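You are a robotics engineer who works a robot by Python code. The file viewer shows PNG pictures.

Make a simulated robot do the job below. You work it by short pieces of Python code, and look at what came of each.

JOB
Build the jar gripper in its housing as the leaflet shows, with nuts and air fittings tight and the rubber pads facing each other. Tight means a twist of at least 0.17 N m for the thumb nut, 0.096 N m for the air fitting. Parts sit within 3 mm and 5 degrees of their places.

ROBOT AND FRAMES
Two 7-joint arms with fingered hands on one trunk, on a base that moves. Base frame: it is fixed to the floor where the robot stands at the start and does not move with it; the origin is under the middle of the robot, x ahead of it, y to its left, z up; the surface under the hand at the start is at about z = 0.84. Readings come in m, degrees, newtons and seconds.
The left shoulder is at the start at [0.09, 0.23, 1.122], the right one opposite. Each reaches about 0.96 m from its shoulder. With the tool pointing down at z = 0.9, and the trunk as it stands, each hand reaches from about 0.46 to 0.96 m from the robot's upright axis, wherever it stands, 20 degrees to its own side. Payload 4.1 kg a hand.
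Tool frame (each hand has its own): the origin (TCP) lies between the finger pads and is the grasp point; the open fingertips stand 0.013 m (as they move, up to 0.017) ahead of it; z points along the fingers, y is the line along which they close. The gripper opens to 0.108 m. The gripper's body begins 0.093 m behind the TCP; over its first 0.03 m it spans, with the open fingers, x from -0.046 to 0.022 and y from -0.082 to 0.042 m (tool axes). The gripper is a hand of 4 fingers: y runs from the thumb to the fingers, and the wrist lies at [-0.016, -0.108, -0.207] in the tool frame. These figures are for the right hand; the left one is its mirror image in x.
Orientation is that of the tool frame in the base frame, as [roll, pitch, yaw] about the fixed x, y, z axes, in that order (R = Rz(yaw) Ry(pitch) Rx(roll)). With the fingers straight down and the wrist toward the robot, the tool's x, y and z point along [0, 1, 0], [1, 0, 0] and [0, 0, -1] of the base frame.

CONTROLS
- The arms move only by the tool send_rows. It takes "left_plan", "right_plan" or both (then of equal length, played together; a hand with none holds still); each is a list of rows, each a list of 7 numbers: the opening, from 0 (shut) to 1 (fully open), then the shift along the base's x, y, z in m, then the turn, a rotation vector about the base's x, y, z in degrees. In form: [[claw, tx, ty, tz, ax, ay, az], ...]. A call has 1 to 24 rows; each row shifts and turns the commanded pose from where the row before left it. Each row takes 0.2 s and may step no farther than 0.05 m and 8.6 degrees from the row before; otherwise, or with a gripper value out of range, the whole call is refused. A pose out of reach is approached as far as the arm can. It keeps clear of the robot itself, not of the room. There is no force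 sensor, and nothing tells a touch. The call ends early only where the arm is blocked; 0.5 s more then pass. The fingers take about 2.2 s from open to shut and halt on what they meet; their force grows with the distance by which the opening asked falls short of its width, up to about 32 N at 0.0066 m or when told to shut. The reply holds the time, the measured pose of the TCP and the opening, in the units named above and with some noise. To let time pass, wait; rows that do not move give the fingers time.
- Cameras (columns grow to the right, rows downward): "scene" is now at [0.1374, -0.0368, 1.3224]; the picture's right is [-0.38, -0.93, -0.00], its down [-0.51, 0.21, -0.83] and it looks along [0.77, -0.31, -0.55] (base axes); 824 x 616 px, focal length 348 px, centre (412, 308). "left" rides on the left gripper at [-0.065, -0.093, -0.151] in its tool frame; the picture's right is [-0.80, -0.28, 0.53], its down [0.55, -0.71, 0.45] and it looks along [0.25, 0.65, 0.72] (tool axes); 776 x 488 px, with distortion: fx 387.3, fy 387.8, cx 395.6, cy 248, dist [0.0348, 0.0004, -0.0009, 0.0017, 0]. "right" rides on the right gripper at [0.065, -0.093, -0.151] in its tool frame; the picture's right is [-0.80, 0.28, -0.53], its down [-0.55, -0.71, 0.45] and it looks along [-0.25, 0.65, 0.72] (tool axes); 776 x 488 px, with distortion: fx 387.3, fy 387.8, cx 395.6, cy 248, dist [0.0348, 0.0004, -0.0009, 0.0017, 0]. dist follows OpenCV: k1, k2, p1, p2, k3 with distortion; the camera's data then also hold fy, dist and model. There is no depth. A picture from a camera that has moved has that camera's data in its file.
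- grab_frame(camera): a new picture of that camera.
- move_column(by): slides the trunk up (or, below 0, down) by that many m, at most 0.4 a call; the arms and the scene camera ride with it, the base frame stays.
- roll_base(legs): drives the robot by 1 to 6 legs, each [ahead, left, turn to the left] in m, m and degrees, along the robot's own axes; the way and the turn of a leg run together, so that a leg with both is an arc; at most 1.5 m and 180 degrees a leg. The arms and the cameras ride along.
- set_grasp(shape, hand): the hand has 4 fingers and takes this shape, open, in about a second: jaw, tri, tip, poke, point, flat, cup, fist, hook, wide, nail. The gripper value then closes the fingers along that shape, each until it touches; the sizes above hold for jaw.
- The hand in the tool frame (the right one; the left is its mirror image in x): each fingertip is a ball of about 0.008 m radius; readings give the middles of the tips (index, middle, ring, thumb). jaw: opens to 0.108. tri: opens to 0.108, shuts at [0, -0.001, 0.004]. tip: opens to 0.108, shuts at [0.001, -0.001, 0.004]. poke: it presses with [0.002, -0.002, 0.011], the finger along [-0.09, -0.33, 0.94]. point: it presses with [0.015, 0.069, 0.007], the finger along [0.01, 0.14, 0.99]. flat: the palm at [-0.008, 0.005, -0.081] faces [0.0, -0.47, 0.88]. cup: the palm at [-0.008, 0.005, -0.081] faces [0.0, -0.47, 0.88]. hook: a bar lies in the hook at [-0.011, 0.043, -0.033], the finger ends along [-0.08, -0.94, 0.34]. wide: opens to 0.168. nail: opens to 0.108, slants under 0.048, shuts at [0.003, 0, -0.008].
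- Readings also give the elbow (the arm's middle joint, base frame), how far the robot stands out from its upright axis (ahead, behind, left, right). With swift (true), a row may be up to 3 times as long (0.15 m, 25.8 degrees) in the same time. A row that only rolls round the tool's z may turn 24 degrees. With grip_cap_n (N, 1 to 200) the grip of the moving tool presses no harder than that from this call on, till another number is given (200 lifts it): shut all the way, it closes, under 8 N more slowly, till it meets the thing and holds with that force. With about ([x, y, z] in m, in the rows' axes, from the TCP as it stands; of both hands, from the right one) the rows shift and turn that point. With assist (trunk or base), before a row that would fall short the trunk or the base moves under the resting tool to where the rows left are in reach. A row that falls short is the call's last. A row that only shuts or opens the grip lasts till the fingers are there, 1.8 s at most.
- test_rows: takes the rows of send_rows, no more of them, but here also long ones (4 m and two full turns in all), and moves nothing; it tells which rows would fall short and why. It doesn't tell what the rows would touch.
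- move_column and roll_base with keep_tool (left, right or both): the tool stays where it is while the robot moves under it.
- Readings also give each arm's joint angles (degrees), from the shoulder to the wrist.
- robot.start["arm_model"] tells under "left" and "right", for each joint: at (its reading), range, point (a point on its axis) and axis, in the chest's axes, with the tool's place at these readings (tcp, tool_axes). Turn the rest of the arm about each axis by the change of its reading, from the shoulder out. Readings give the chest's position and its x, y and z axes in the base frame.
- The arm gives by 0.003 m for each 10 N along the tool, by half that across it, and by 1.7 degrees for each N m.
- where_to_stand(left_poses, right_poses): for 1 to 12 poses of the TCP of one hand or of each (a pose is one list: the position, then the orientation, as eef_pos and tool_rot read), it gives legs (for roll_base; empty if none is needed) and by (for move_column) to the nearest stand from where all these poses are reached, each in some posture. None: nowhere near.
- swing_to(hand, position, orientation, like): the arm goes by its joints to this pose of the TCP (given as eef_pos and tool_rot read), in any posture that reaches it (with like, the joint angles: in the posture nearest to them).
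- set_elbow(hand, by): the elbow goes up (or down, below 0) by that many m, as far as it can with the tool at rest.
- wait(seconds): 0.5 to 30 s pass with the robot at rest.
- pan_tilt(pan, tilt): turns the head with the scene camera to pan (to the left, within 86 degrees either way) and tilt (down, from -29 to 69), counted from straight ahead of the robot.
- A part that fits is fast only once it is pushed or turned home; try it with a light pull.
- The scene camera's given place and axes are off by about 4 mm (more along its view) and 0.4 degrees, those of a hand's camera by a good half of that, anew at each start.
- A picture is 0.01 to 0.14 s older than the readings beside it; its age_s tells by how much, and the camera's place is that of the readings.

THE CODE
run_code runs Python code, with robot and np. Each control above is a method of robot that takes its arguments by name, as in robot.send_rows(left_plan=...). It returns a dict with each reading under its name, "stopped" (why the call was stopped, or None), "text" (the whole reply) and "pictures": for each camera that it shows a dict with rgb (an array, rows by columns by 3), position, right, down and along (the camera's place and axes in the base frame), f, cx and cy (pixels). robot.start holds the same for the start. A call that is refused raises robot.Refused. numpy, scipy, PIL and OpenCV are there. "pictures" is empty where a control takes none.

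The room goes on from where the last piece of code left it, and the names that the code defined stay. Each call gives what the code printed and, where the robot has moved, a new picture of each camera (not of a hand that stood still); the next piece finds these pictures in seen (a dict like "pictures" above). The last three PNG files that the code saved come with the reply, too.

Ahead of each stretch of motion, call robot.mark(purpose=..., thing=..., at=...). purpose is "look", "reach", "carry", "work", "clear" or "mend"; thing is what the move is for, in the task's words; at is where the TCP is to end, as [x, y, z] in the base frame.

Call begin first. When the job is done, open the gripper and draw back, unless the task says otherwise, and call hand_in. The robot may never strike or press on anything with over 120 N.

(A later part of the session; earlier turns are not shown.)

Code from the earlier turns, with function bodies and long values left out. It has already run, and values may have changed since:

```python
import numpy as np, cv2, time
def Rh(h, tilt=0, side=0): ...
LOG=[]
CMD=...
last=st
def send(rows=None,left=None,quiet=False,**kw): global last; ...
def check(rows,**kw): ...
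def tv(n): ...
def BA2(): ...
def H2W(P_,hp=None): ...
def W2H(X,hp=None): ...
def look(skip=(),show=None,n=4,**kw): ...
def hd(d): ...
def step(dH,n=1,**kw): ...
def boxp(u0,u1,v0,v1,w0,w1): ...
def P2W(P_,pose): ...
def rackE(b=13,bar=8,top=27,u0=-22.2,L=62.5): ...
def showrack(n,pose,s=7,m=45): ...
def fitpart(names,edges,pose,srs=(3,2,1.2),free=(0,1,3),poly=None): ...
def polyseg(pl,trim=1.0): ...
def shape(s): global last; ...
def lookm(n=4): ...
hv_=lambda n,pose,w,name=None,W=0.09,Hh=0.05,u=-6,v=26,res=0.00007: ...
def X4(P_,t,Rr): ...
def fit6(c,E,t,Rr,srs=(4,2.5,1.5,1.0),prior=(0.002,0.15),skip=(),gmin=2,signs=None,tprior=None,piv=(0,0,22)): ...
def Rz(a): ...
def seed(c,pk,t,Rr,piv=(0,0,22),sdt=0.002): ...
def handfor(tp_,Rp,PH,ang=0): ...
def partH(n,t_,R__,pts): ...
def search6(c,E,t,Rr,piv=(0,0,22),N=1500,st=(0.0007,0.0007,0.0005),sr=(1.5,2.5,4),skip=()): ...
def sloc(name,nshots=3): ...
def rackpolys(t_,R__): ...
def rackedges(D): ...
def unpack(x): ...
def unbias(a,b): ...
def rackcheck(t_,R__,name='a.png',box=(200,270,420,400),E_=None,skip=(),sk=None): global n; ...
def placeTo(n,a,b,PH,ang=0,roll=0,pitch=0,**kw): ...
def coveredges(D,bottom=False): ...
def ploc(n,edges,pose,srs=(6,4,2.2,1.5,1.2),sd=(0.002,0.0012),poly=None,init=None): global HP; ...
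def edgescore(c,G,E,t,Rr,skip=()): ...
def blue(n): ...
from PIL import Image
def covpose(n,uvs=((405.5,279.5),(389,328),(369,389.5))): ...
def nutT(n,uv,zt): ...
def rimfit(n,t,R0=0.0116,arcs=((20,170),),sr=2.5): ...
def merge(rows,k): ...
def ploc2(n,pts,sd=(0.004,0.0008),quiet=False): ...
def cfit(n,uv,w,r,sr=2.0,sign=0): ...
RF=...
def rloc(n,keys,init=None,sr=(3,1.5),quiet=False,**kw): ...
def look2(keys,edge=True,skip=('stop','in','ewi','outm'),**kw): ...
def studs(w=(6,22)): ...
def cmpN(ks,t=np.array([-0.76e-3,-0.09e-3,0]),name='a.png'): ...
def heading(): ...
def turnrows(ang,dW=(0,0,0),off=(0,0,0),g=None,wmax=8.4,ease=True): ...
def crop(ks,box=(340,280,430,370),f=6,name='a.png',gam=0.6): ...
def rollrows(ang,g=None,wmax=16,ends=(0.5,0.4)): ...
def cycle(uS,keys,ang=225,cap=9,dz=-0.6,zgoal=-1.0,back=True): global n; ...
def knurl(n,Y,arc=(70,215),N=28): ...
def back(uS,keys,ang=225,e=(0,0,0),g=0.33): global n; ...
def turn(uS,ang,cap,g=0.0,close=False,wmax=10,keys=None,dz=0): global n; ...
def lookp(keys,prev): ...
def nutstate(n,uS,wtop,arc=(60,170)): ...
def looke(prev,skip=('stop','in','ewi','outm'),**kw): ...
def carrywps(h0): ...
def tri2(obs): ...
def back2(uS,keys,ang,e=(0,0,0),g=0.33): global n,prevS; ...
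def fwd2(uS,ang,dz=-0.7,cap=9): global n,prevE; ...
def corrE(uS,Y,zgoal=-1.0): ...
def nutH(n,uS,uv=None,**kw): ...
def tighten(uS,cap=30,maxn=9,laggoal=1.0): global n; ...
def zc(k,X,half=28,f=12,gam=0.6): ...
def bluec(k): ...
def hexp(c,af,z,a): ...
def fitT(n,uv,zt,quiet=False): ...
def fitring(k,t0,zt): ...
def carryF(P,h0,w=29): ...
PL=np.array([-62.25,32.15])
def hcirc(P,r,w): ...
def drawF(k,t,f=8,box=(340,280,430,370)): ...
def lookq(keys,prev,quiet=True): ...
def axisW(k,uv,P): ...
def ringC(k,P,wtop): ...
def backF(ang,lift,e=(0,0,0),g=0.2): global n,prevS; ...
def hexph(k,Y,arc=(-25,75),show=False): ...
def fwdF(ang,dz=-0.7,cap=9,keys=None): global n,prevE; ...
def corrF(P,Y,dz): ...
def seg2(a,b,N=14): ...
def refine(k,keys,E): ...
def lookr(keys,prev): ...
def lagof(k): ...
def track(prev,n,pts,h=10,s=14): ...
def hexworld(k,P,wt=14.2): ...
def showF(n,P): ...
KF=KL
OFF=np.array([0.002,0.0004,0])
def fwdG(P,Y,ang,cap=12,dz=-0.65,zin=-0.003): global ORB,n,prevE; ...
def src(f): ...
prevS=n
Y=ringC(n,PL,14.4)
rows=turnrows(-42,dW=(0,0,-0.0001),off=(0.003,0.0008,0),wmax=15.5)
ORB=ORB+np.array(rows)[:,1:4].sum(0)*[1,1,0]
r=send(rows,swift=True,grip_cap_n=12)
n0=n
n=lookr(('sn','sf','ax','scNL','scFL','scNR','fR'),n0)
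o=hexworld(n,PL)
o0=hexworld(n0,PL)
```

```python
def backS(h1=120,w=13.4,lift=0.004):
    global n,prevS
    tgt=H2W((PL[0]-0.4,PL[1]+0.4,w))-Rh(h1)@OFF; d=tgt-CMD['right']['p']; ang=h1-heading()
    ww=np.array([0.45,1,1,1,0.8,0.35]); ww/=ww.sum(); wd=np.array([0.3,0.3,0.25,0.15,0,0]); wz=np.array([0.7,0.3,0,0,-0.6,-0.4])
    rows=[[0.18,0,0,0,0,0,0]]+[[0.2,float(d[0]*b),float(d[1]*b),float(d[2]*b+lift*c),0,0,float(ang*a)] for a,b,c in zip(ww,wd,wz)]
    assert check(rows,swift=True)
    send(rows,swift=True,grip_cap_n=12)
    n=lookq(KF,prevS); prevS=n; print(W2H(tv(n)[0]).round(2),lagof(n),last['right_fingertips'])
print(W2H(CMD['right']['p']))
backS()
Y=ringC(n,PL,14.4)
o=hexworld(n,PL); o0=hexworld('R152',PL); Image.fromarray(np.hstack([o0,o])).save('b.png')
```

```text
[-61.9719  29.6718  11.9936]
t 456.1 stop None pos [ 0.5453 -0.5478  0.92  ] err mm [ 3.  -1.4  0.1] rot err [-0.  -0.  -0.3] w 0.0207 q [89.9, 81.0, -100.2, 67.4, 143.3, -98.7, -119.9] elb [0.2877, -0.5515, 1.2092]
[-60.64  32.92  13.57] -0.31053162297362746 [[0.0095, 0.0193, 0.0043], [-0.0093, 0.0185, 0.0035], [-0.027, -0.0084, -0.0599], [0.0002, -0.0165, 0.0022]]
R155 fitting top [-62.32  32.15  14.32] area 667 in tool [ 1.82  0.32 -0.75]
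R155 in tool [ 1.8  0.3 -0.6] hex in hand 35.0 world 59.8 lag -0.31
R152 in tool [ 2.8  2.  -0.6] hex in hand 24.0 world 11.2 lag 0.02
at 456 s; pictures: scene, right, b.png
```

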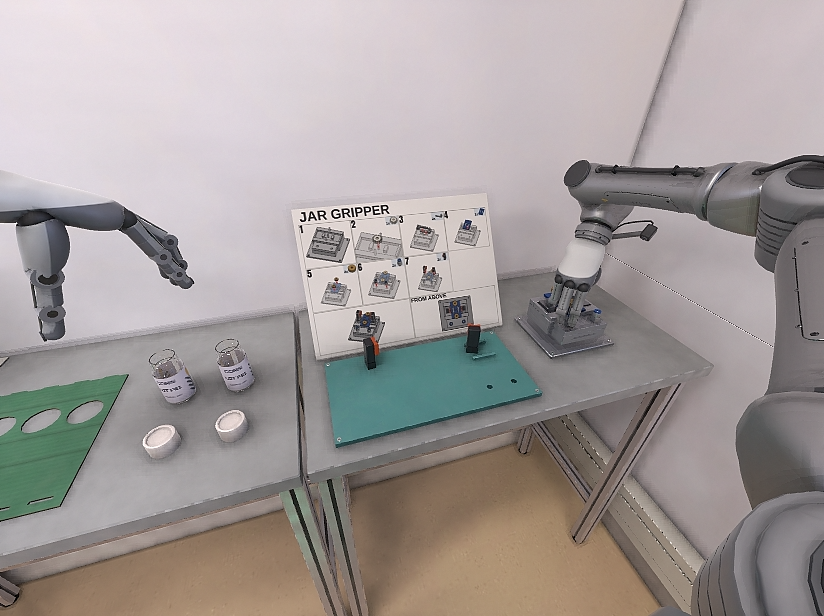

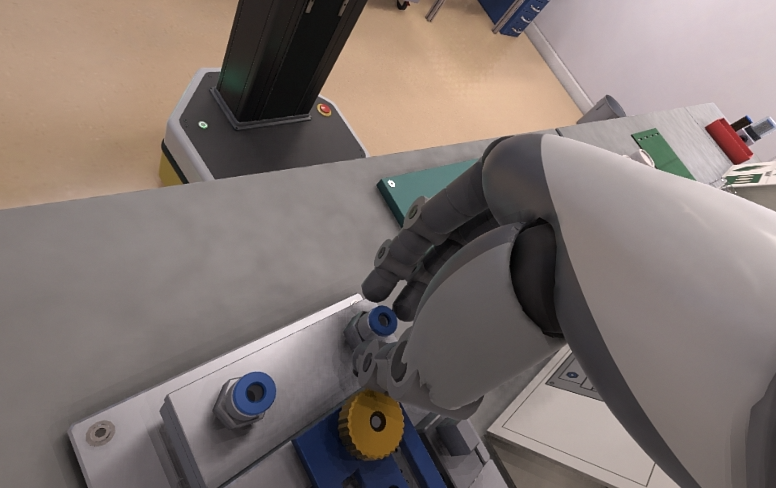

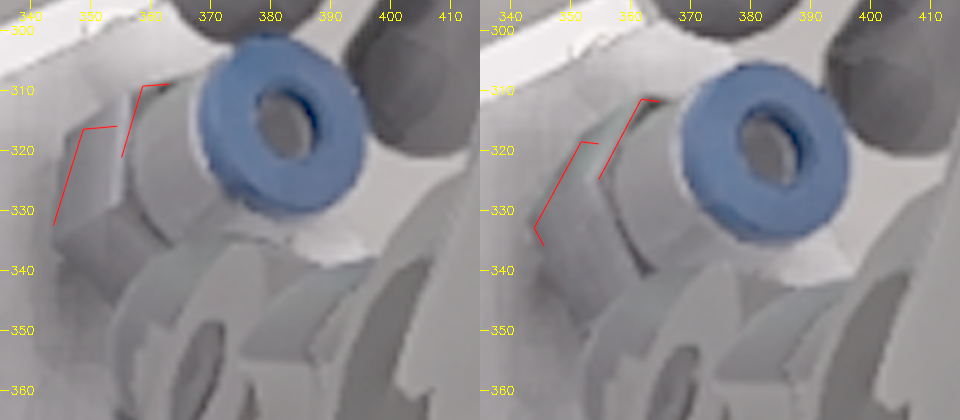

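```python
fwdG(PL,Y,50,cap=12,dz=-0.1,zin=-0.0028)
print(heading(),last['right_fingertips'],(np.array(last['right_eef_pos'])-CMD['right']['p'])*1e3)
n0=n
n=lookq(('sf','scNL','fR'),'R153')
print(W2H(tv(n)[0]),lagof(n),lagof('R153'))
o=hexworld(n,PL); o0=hexworld(n0,PL); Image.fromarray(np.hstack([o0,o])).save('b.png')
try: Y2=ringC(n,PL,14.3)
except Exception as e: print(e)
crop([n0,n],box=(330,280,420,370),f=7)
```

```text
70.00000000000003 [[0.0092, 0.013, 0.0039], [-0.0105, 0.0097, 0.0012], [-0.0274, -0.005, -0.0707], [0.001, -0.0108, 0.0021]] [ 3.176  -2.5314 -2.7279]
[-58.8611  30.3648  10.0415] -0.06134435862389864 0.3498640230424712
R156 in tool [ 3.7  0.8 -4.2] hex in hand 38.0 world 7.1 lag -0.06
R155 in tool [ 1.8  0.3 -0.6] hex in hand 35.0 world 59.8 lag -0.31
R156 fitting top [-62.19  32.09  15.1 ] area 717 in tool [ 3.67  0.8  -5.05]
at 458 s; pictures: scene, right, b.png, a.png
```

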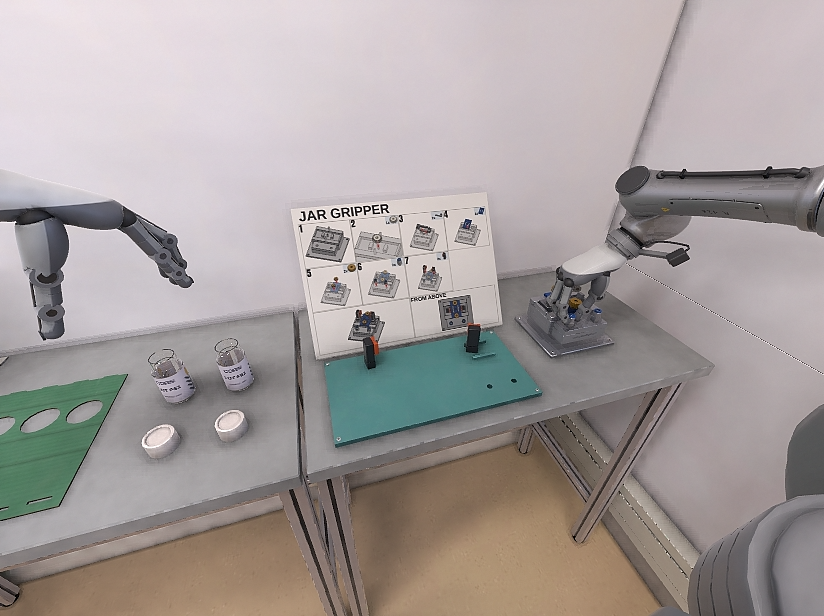

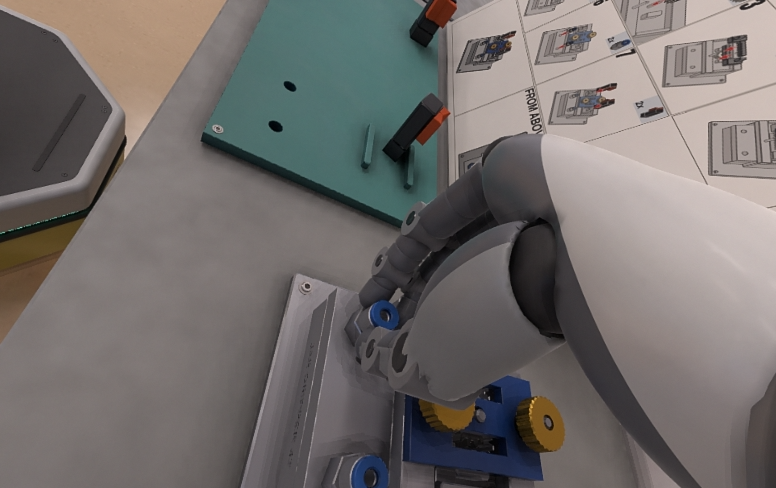

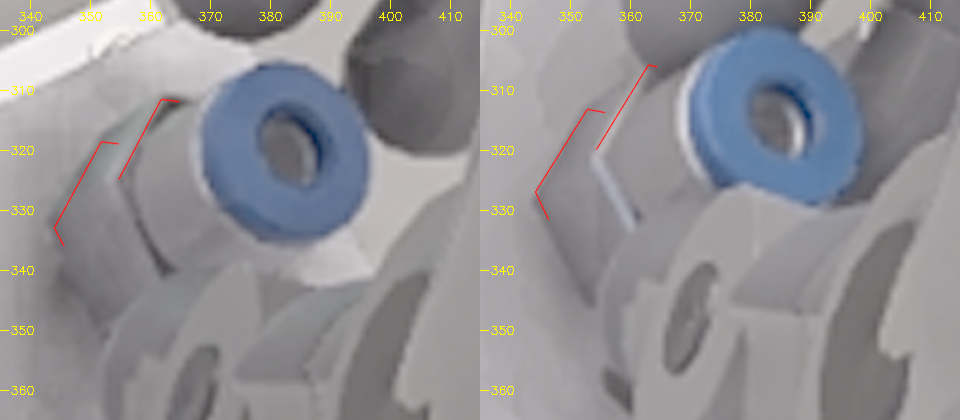

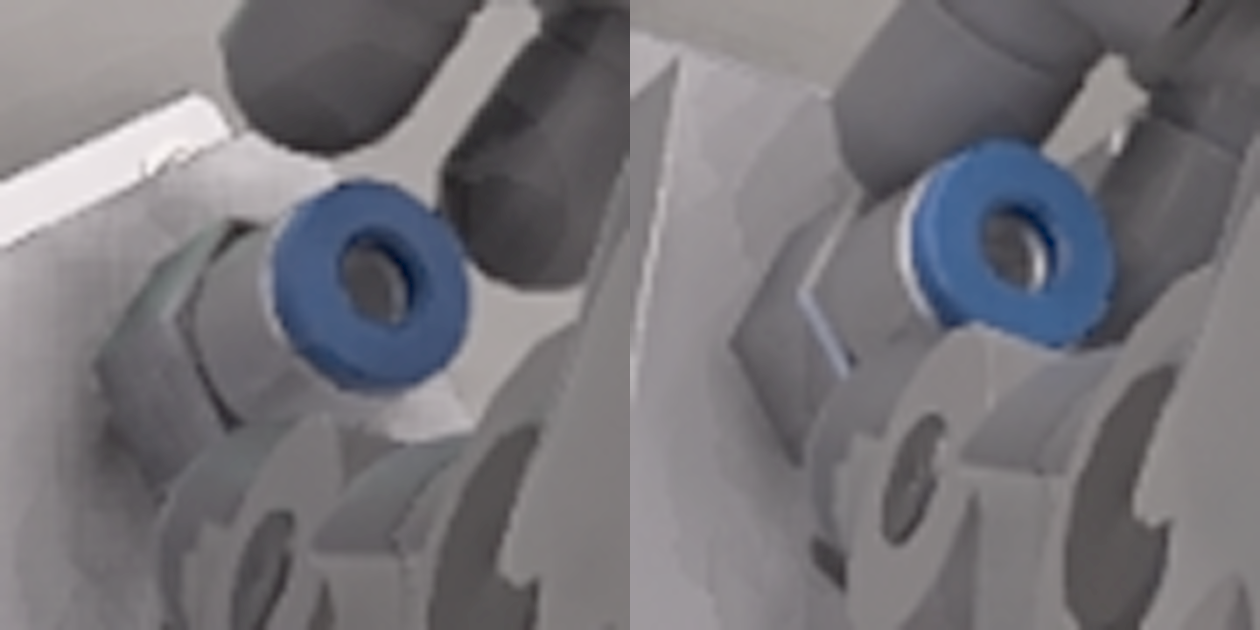

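```python
rows=turnrows(-38,dW=(0,0,0.0006),off=(0.003,0.0006,0),wmax=13)
assert check(rows,swift=True)
r=send(rows,swift=True,grip_cap_n=12)
print(heading(),last['right_fingertips'])
n0=n
n=lookr(('scNL','fR'),n0)
print(W2H(tv(n)[0]),lagof(n))
o=hexworld(n,PL); o0=hexworld(n0,PL); Image.fromarray(np.hstack([o0,o])).save('b.png')
crop([n0,n],box=(330,280,420,370),f=7)
```

```text
t 459.5 stop None pos [ 0.5441 -0.5516  0.9162] err mm [ 3.3 -1.8 -2.7] rot err [ 0.5  0.3 -0. ] w 0.0116 q [98.9, 106.0, -110.7, 104.4, 123.5, -40.5, -30.8] elb [0.1309, -0.5987, 1.2274]
32.00000000000002 [[0.0096, 0.013, 0.0046], [-0.0104, 0.0079, 0.0018], [-0.0274, -0.005, -0.0707], [0.001, -0.0108, 0.0021]]
landmarks ['scNL', 'fR']
drop fR 3.0491116290873275
drop fR 2.6873523410028697
R157 res [[0.0, -0.0]] tcp(H) [-60.13  28.5   10.69] vis-eef [-1.63  0.28  0.99] [0. 0. 0.]
[-60.1271  28.5011  10.6915] 0.011779811459639689
R157 in tool [ 4.2  0.5 -3.5] hex in hand 31.0 world 36.2 lag 0.01
R156 in tool [ 3.7  0.8 -4.2] hex in hand 38.0 world 7.1 lag -0.06
at 460 s; pictures: scene, right, b.png, a.png
```

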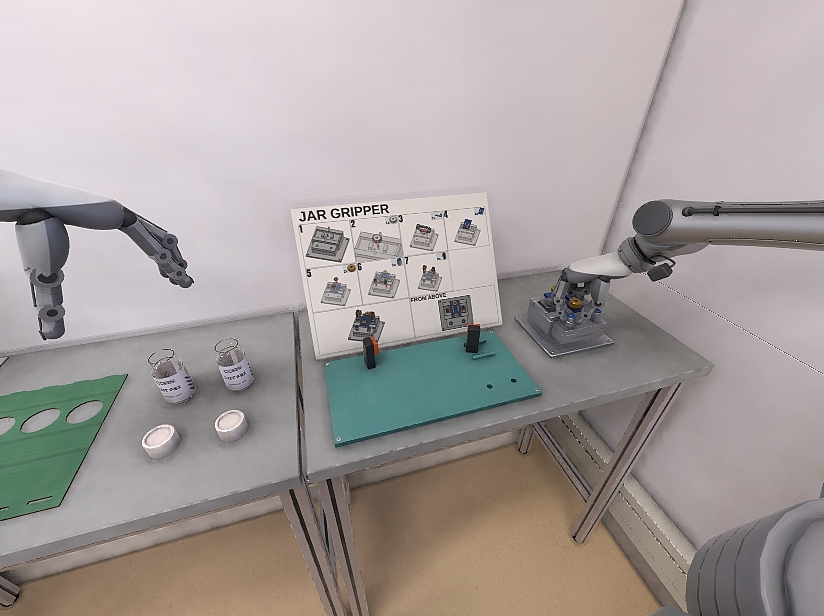

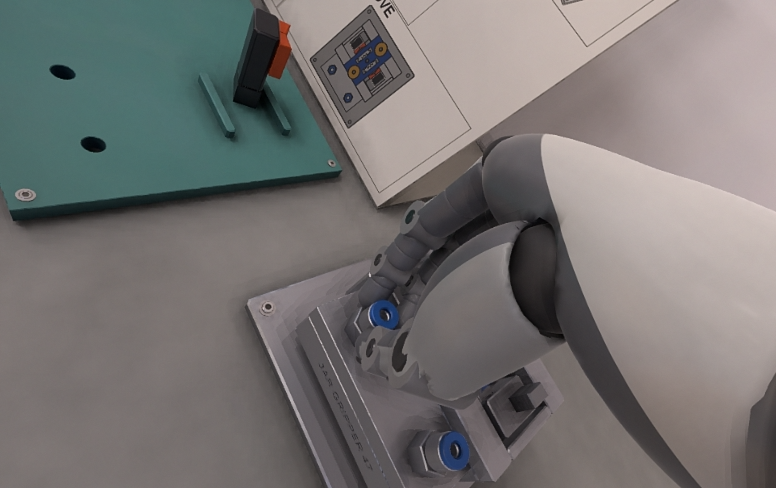

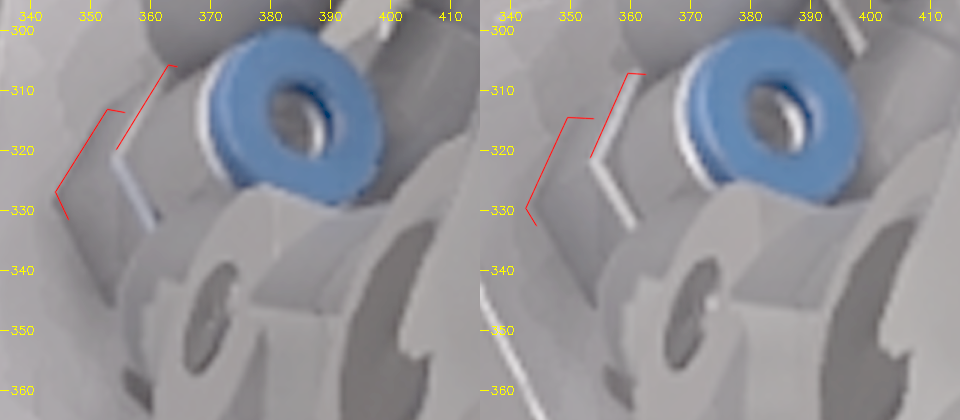

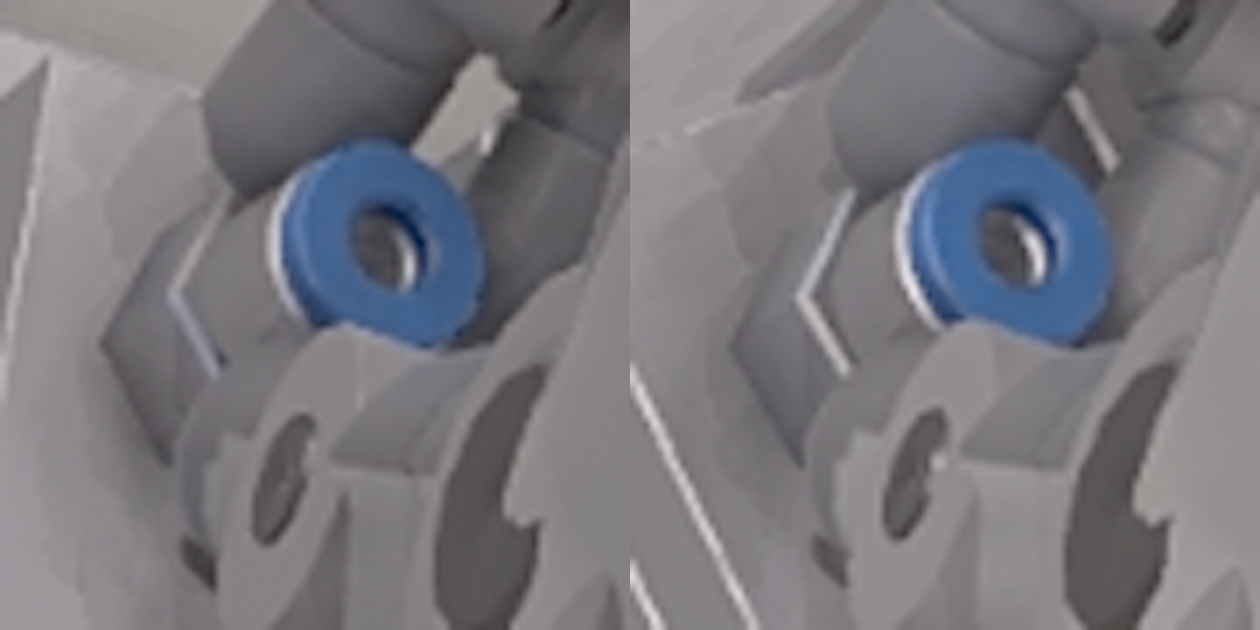

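```python
backS()
Y=ringC(n,PL,14.4)
nS=n
assert np.abs(((H2W(Y)-tv(n)[0])@tv(n)[1]*1e3)[:2]-[2,0.4]).max()<3
fwdG(PL,Y,50,cap=12,dz=-0.1,zin=-0.0024)
print(heading(),last['right_fingertips'],(np.array(last['right_eef_pos'])-CMD['right']['p'])*1e3)
n=lookq(('sf','scNL','fR'),'R156')
print(W2H(tv(n)[0]),lagof(n))
o=hexworld(n,PL); o0=hexworld(nS,PL); Image.fromarray(np.hstack([o0,o])).save('b.png')
Y2=ringC(n,PL,14.3)
crop([nS,n],box=(330,280,420,370),f=7)
```

```text
t 462.2 stop None pos [ 0.5456 -0.5468  0.919 ] err mm [ 3.3 -0.4 -0.9] rot err [ 0.1 -0.3 -0. ] w 0.0207 q [91.0, 81.1, -102.0, 67.8, 144.0, -98.0, -120.6] elb [0.2899, -0.5506, 1.2105]
[-61.16  34.41  12.4 ] 0.025442619831551383 [[0.0101, 0.0181, 0.0037], [-0.0095, 0.0179, 0.0046], [-0.0275, -0.0084, -0.0605], [0.0002, -0.0159, 0.0024]]
R158 fitting top [-62.42  32.14  14.11] area 678 in tool [ 2.33 -1.13 -1.72]
70.0 [[0.0092, 0.0126, 0.0044], [-0.0101, 0.0089, 0.0018], [-0.0273, -0.0039, -0.0713], [0.0013, -0.0107, 0.0017]] [ 3.1241 -3.2605 -1.0555]
[-59.5595  30.3118  10.7253] -0.1086871570432919
R159 in tool [ 3.1  1.1 -3.5] hex in hand 46.0 world 59.0 lag -0.11
R158 in tool [ 2.2 -1.2 -1.8] hex in hand 4.0 world 31.2 lag 0.03
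R159 fitting top [-62.25  32.15  15.02] area 687 in tool [ 3.08  1.08 -4.28]
at 464 s; pictures: scene, right, b.png, a.png
```

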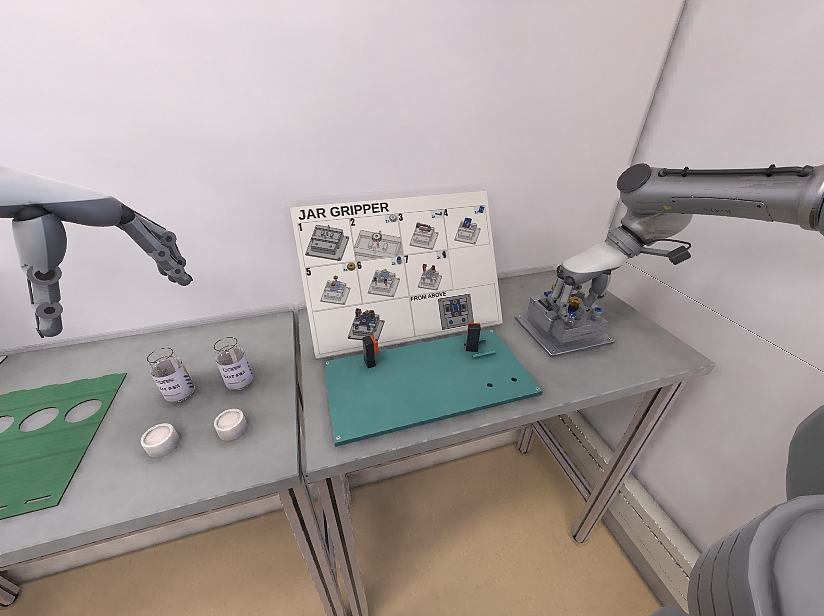

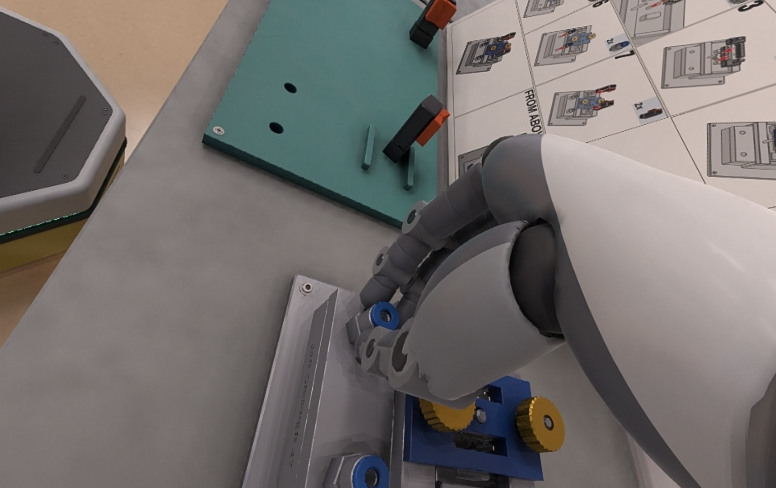

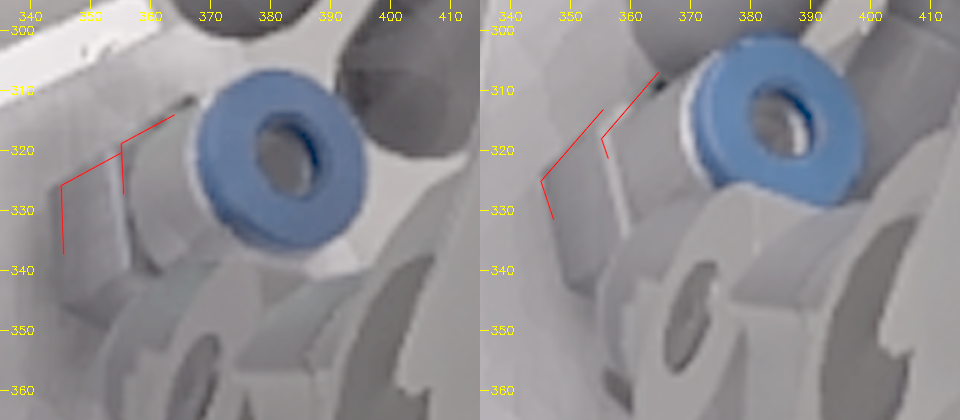

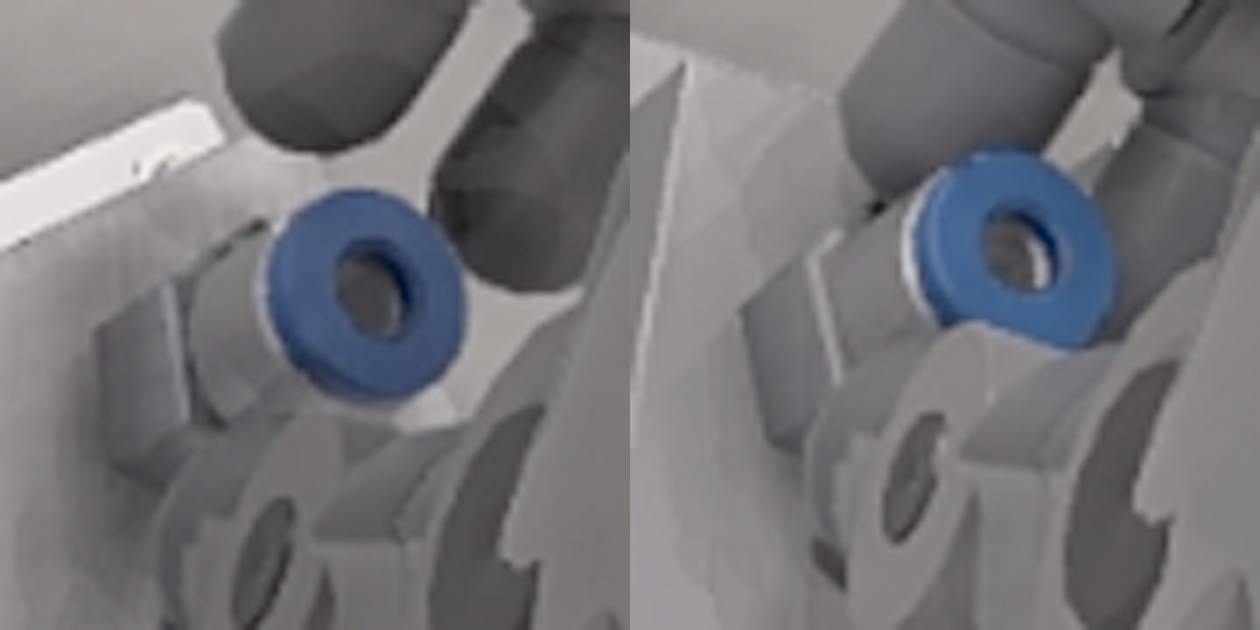

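```python
rows=turnrows(-38,dW=(0,0,0.0002),off=(0.003,0.0006,0),wmax=13)
assert check(rows,swift=True)
r=send(rows,swift=True,grip_cap_n=12)
print(heading(),last['right_fingertips'])
n0=n
n=lookq(('scNL',),'R157')
print(W2H(tv(n)[0]),lagof(n))
o=hexworld(n,PL); o0=hexworld(n0,PL); Image.fromarray(np.hstack([o0,o])).save('b.png')
crop([n0,n],box=(330,280,420,370),f=7)
```

```text
t 465.9 stop None pos [ 0.5429 -0.5518  0.9162] err mm [ 2.3 -2.3 -2.3] rot err [ 0.1 -0.   0.3] w 0.0122 q [99.1, 106.1, -110.9, 104.8, 123.0, -40.4, -30.7] elb [0.1289, -0.5975, 1.2302]
32.0 [[0.0092, 0.0126, 0.0044], [-0.0091, 0.0097, 0.0014], [-0.0273, -0.0039, -0.0713], [0.0013, -0.0107, 0.0017]]
[-60.9287  28.6885  11.304 ] 0.21259207521547552
R160 in tool [ 3.6  1.1 -2.9] hex in hand 48.0 world 19.4 lag 0.21
R159 in tool [ 3.1  1.1 -3.5] hex in hand 46.0 world 59.0 lag -0.11
at 466 s; pictures: scene, right, b.png, a.png
```

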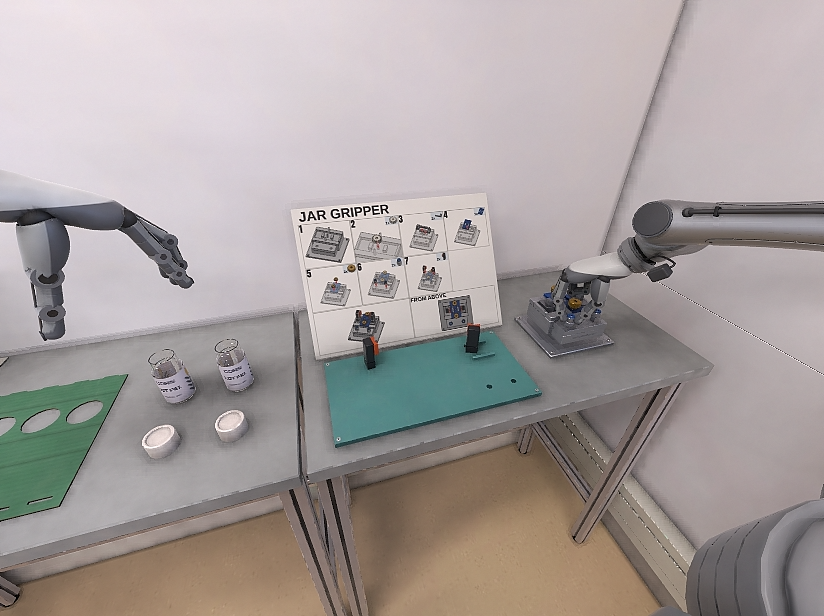

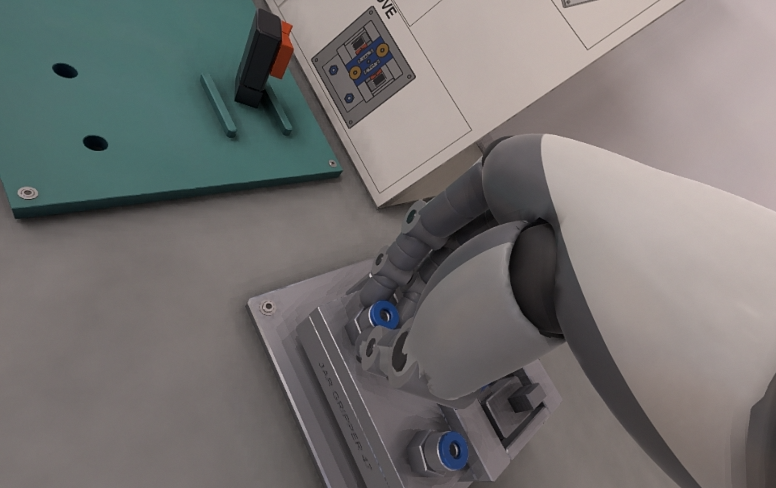

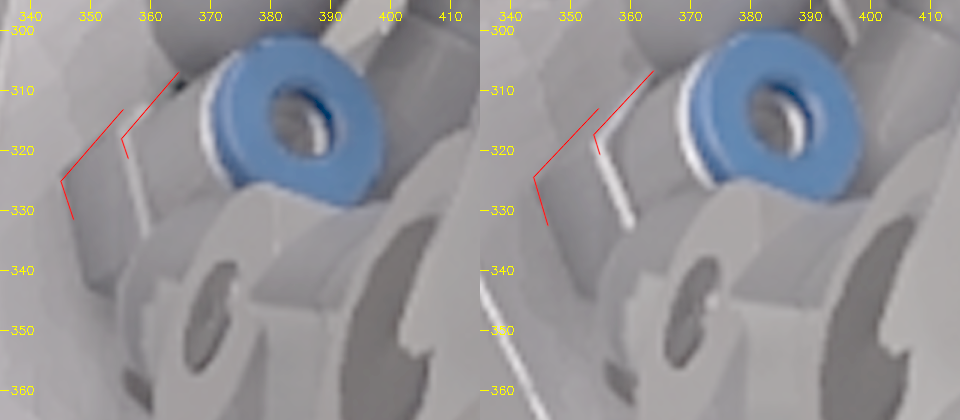

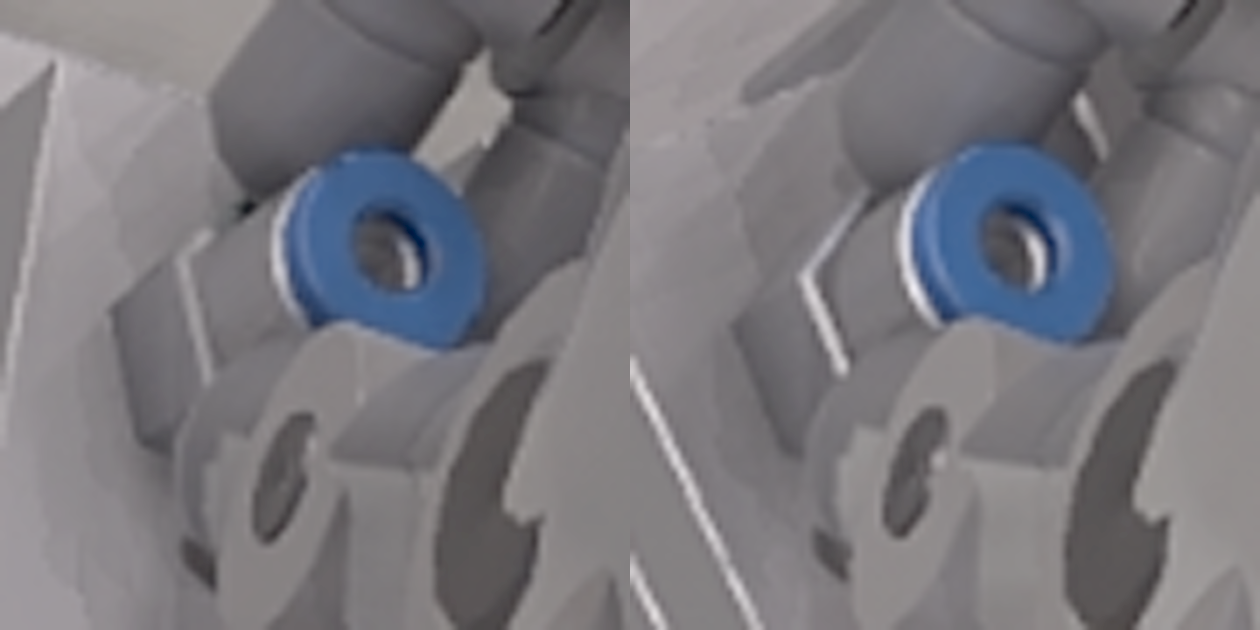

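```python
tgt=H2W((PL[0]+0.0,PL[1]+0.6,12.6))-Rh(70)@np.array([0.0015,0.0004,0]); d=tgt-CMD['right']['p']; print(d*1e3)
rows=[[0.18,0,0,0,0,0,0]]+[[0.19,*map(float,d*b),0,0,float(38*a)] for a,b in zip([0.3,0.45,0.25],[0.5,0.35,0.15])]
assert check(rows,swift=True)
send(rows,swift=True,grip_cap_n=12)
n=lookq(('sf','scNL','fR'),'R159'); print(W2H(tv(n)[0]).round(2),lagof(n),last['right_fingertips'])
Y=ringC(n,PL,14.4); nT0=n
o=hexworld(n,PL); Image.fromarray(o).save('b.png')
crop(['R159',n],box=(330,280,420,370),f=7)
```

```text
[1.3708 1.7284 0.6445]
t 467.8 stop None pos [ 0.5452 -0.551   0.9165] err mm [ 3.2 -3.2 -2.6] rot err [ 0.5 -0.1 -0.1] w 0.0197 q [94.7, 95.2, -106.7, 83.6, 148.0, -66.6, -81.0] elb [0.2023, -0.5832, 1.2287]
drop fR 4.0551251252543175
[-58.73  32.01   9.66] -0.08903944823194365 [[0.0078, 0.0169, 0.0038], [-0.0093, 0.0163, 0.0036], [-0.0271, -0.0056, -0.0657], [-0.0004, -0.0168, 0.0023]]
R161 fitting top [-62.09  31.97  15.  ] area 747 in tool [ 3.22 -0.85 -5.35]
R161 in tool [ 3.4 -0.7 -4.6] hex in hand 17.0 world 28.1 lag -0.09
at 468 s; pictures: scene, right, b.png, a.png
```

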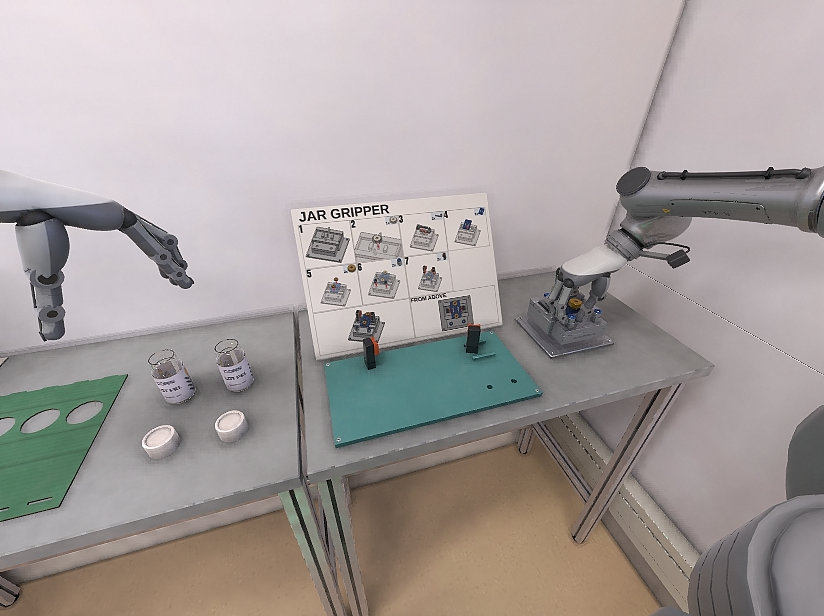

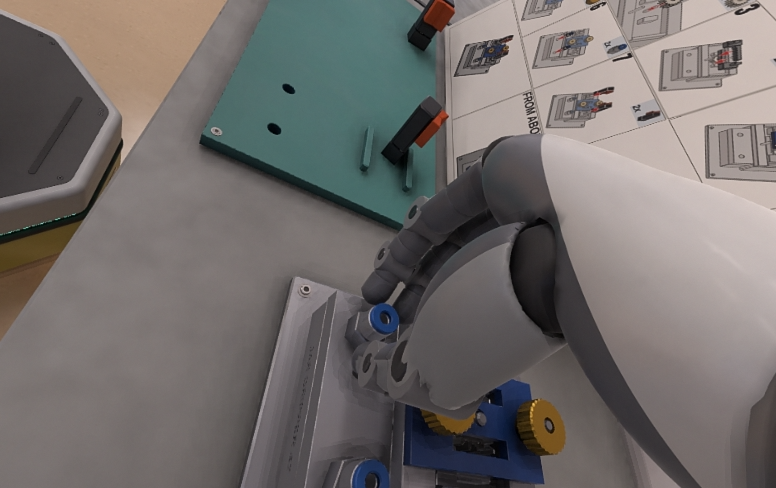

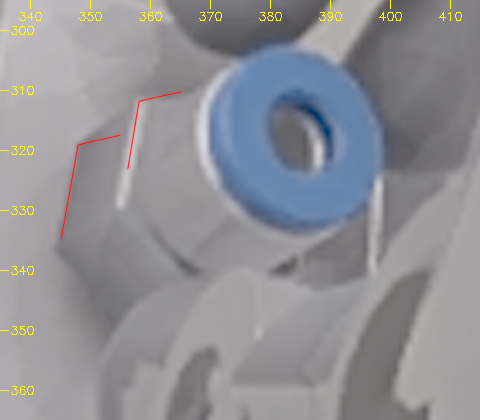

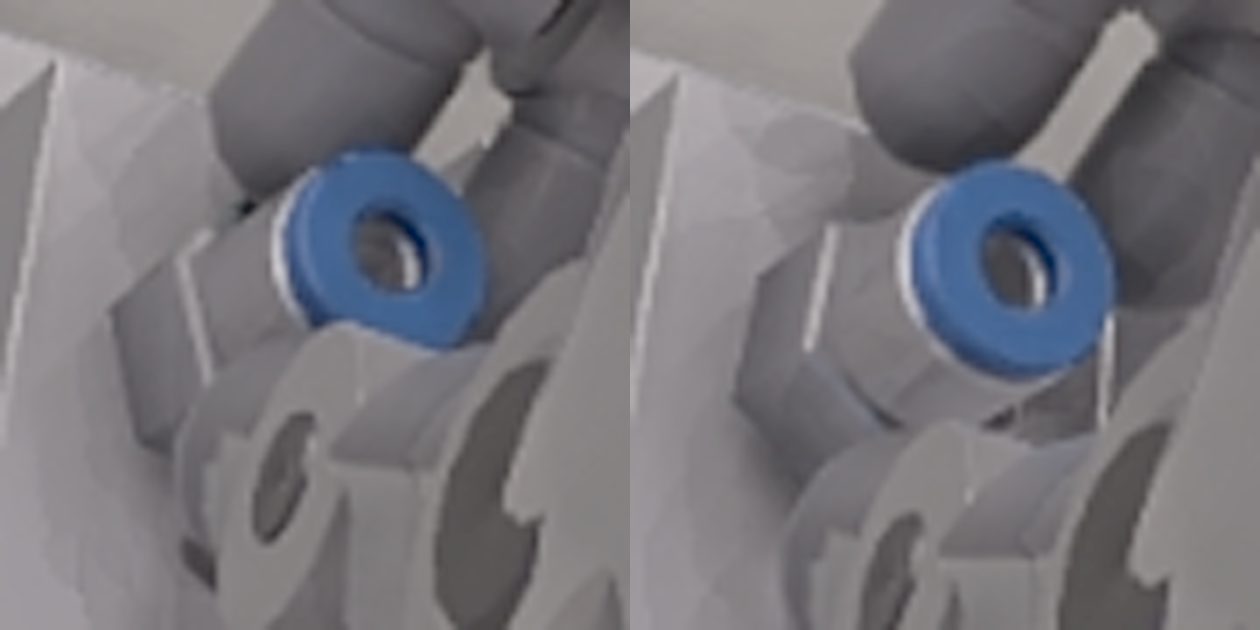

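```python
p,Rv=tv(n); d=Rv@np.array([0.0008,-0.0008,-0.0006])
send([[0.14,*map(float,d),0,0,0],[0.0,0,0,0,0,0,0]],grip_cap_n=22)
n=lookq(('sf','scNL','fR'),nT0); nT1=n; print(W2H(tv(n)[0]).round(2),lagof(n),last['right_fingertips'])
rows=[]
for i in range(3):
    xt=Rh(70-8*i-4)[:,0]; rows.append([0.0,*map(float,-0.0006*xt),0,0,-8.0])
assert check(rows)
send(rows,grip_cap_n=22)
n=lookr(('sf','scNL','fR'),nT1); nT2=n; print(W2H(tv(n)[0]).round(2),lagof(n),last['right_fingertips'])
Image.fromarray(np.hstack([hexworld(nT1,PL),hexworld(nT2,PL)])).save('b.png')
crop([nT1,nT2],box=(330,280,420,370),f=7)
```

```text
t 468.9 stop None pos [ 0.5452 -0.5496  0.9179] err mm [ 4.2 -1.3 -1.8] rot err [ 0.4  0.1 -0.1] w 0.013 q [94.8, 95.3, -106.7, 83.6, 147.9, -66.7, -80.7] elb [0.2019, -0.5837, 1.2297]
[-59.11  32.36  10.77] -0.10579610370449188 [[0.0107, 0.0188, 0.0055], [-0.0092, 0.0097, 0.0054], [-0.0272, -0.0069, -0.059], [-0.0004, -0.0168, 0.0023]]
t 470.2 stop None pos [ 0.5451 -0.5533  0.917 ] err mm [ 2.6 -4.1 -2.7] rot err [ 0.2  0.1 -0.2] w 0.0075 q [97.7, 102.2, -109.1, 96.2, 136.8, -49.3, -53.1] elb [0.1579, -0.5942, 1.2307]
landmarks ['scNL', 'fR']
R163 res [[0.52, -0.45], [-0.36, 0.3]] tcp(H) [-58.27  29.52  10.88] vis-eef [-0.68  2.83  0.38] [0.01 0.04 0.05]
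[-58.27  29.52  10.88] -0.06427714237822357 [[0.0093, 0.0119, 0.0045], [-0.0102, 0.0052, 0.0038], [-0.0275, -0.0057, -0.0668], [0.001, -0.0117, 0.0036]]
R162 in tool [ 3.  -1.  -3.4] hex in hand 19.0 world 26.0 lag -0.11
R163 in tool [ 4.8 -0.4 -3.3] hex in hand 48.0 world 33.1 lag -0.06
at 470 s; pictures: scene, right, b.png, a.png
```

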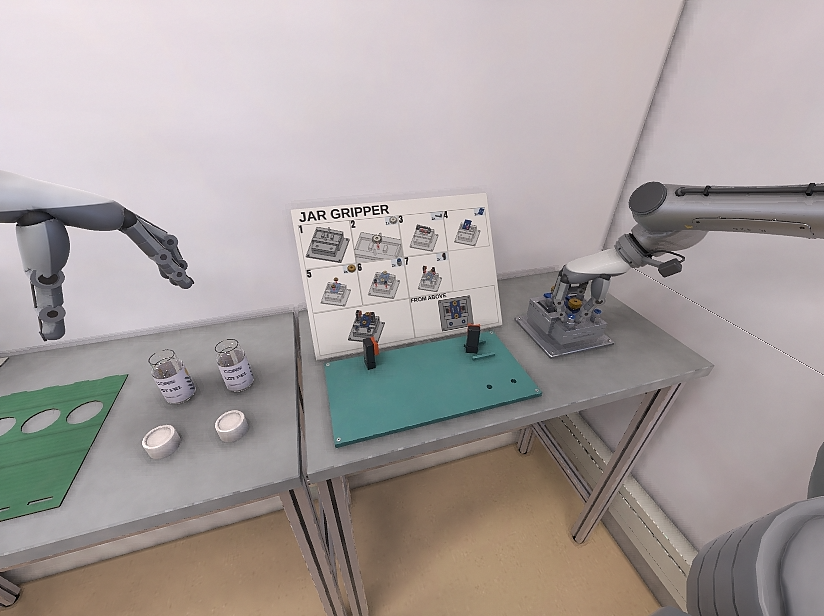

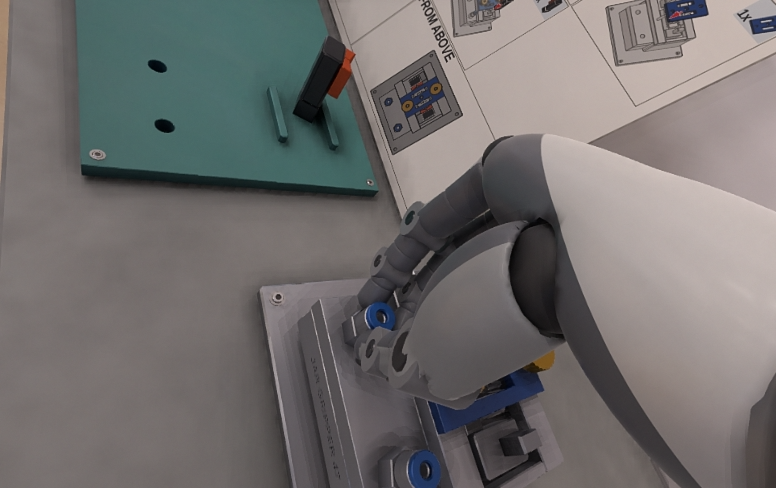

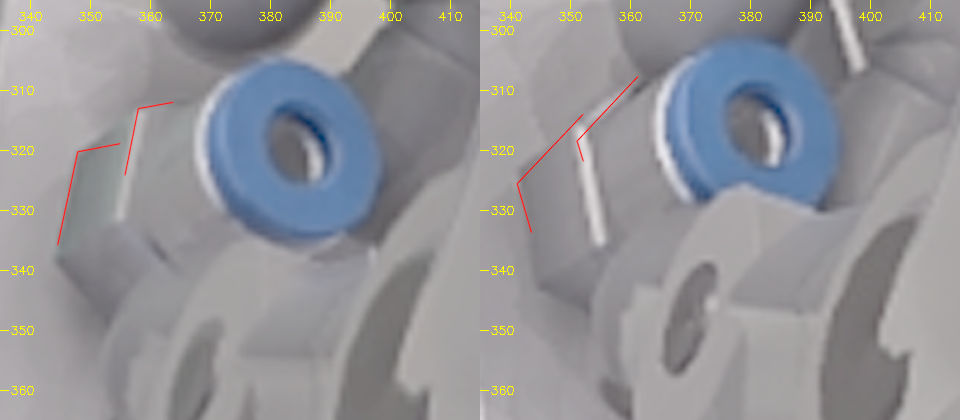

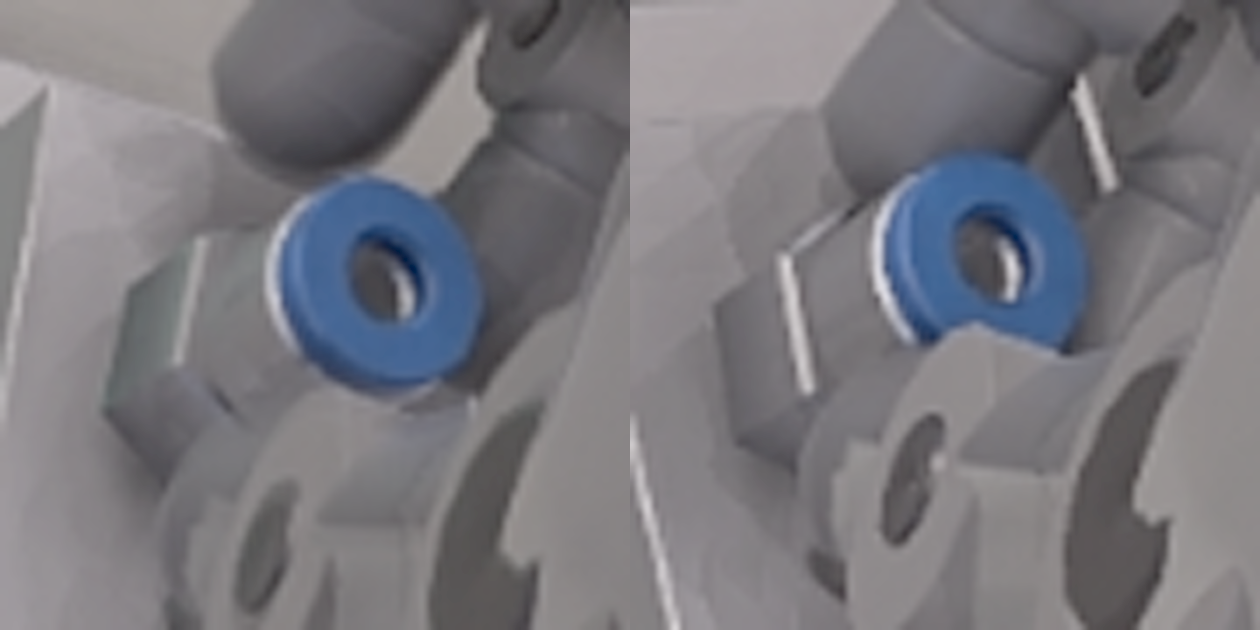

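```python
rows=turnrows(-14,off=(0.0025,0,0),wmax=7.1,ease=False)
assert check(rows)
send(rows,grip_cap_n=22)
n=lookq(('scNL',),'R160'); nT3=n; print(W2H(tv(n)[0]).round(2),lagof(n),last['right_fingertips'])
Image.fromarray(np.hstack([hexworld(nT2,PL),hexworld(nT3,PL)])).save('b.png')
crop(['R160',nT2,nT3],box=(330,280,420,370),f=6)
```

```text
t 471.1 stop None pos [ 0.5445 -0.5524  0.9175] err mm [ 2.5 -2.8 -2.2] rot err [0.5 0.2 0.1] w 0.0046 q [98.9, 105.6, -110.7, 104.0, 123.9, -40.8, -31.4] elb [0.133, -0.5981, 1.2278]
[-58.81  28.06  11.15] 0.32723677625740777 [[0.0093, 0.0119, 0.0045], [-0.0098, 0.0008, 0.0017], [-0.0269, -0.0049, -0.069], [0.0012, -0.0107, 0.0013]]
R163 in tool [ 4.8 -0.4 -3.3] hex in hand 48.0 world 33.1 lag -0.06
R164 in tool [ 5.4 -0.2 -3. ] hex in hand 51.0 world 16.5 lag 0.33
at 471 s; pictures: scene, right, b.png, a.png
```

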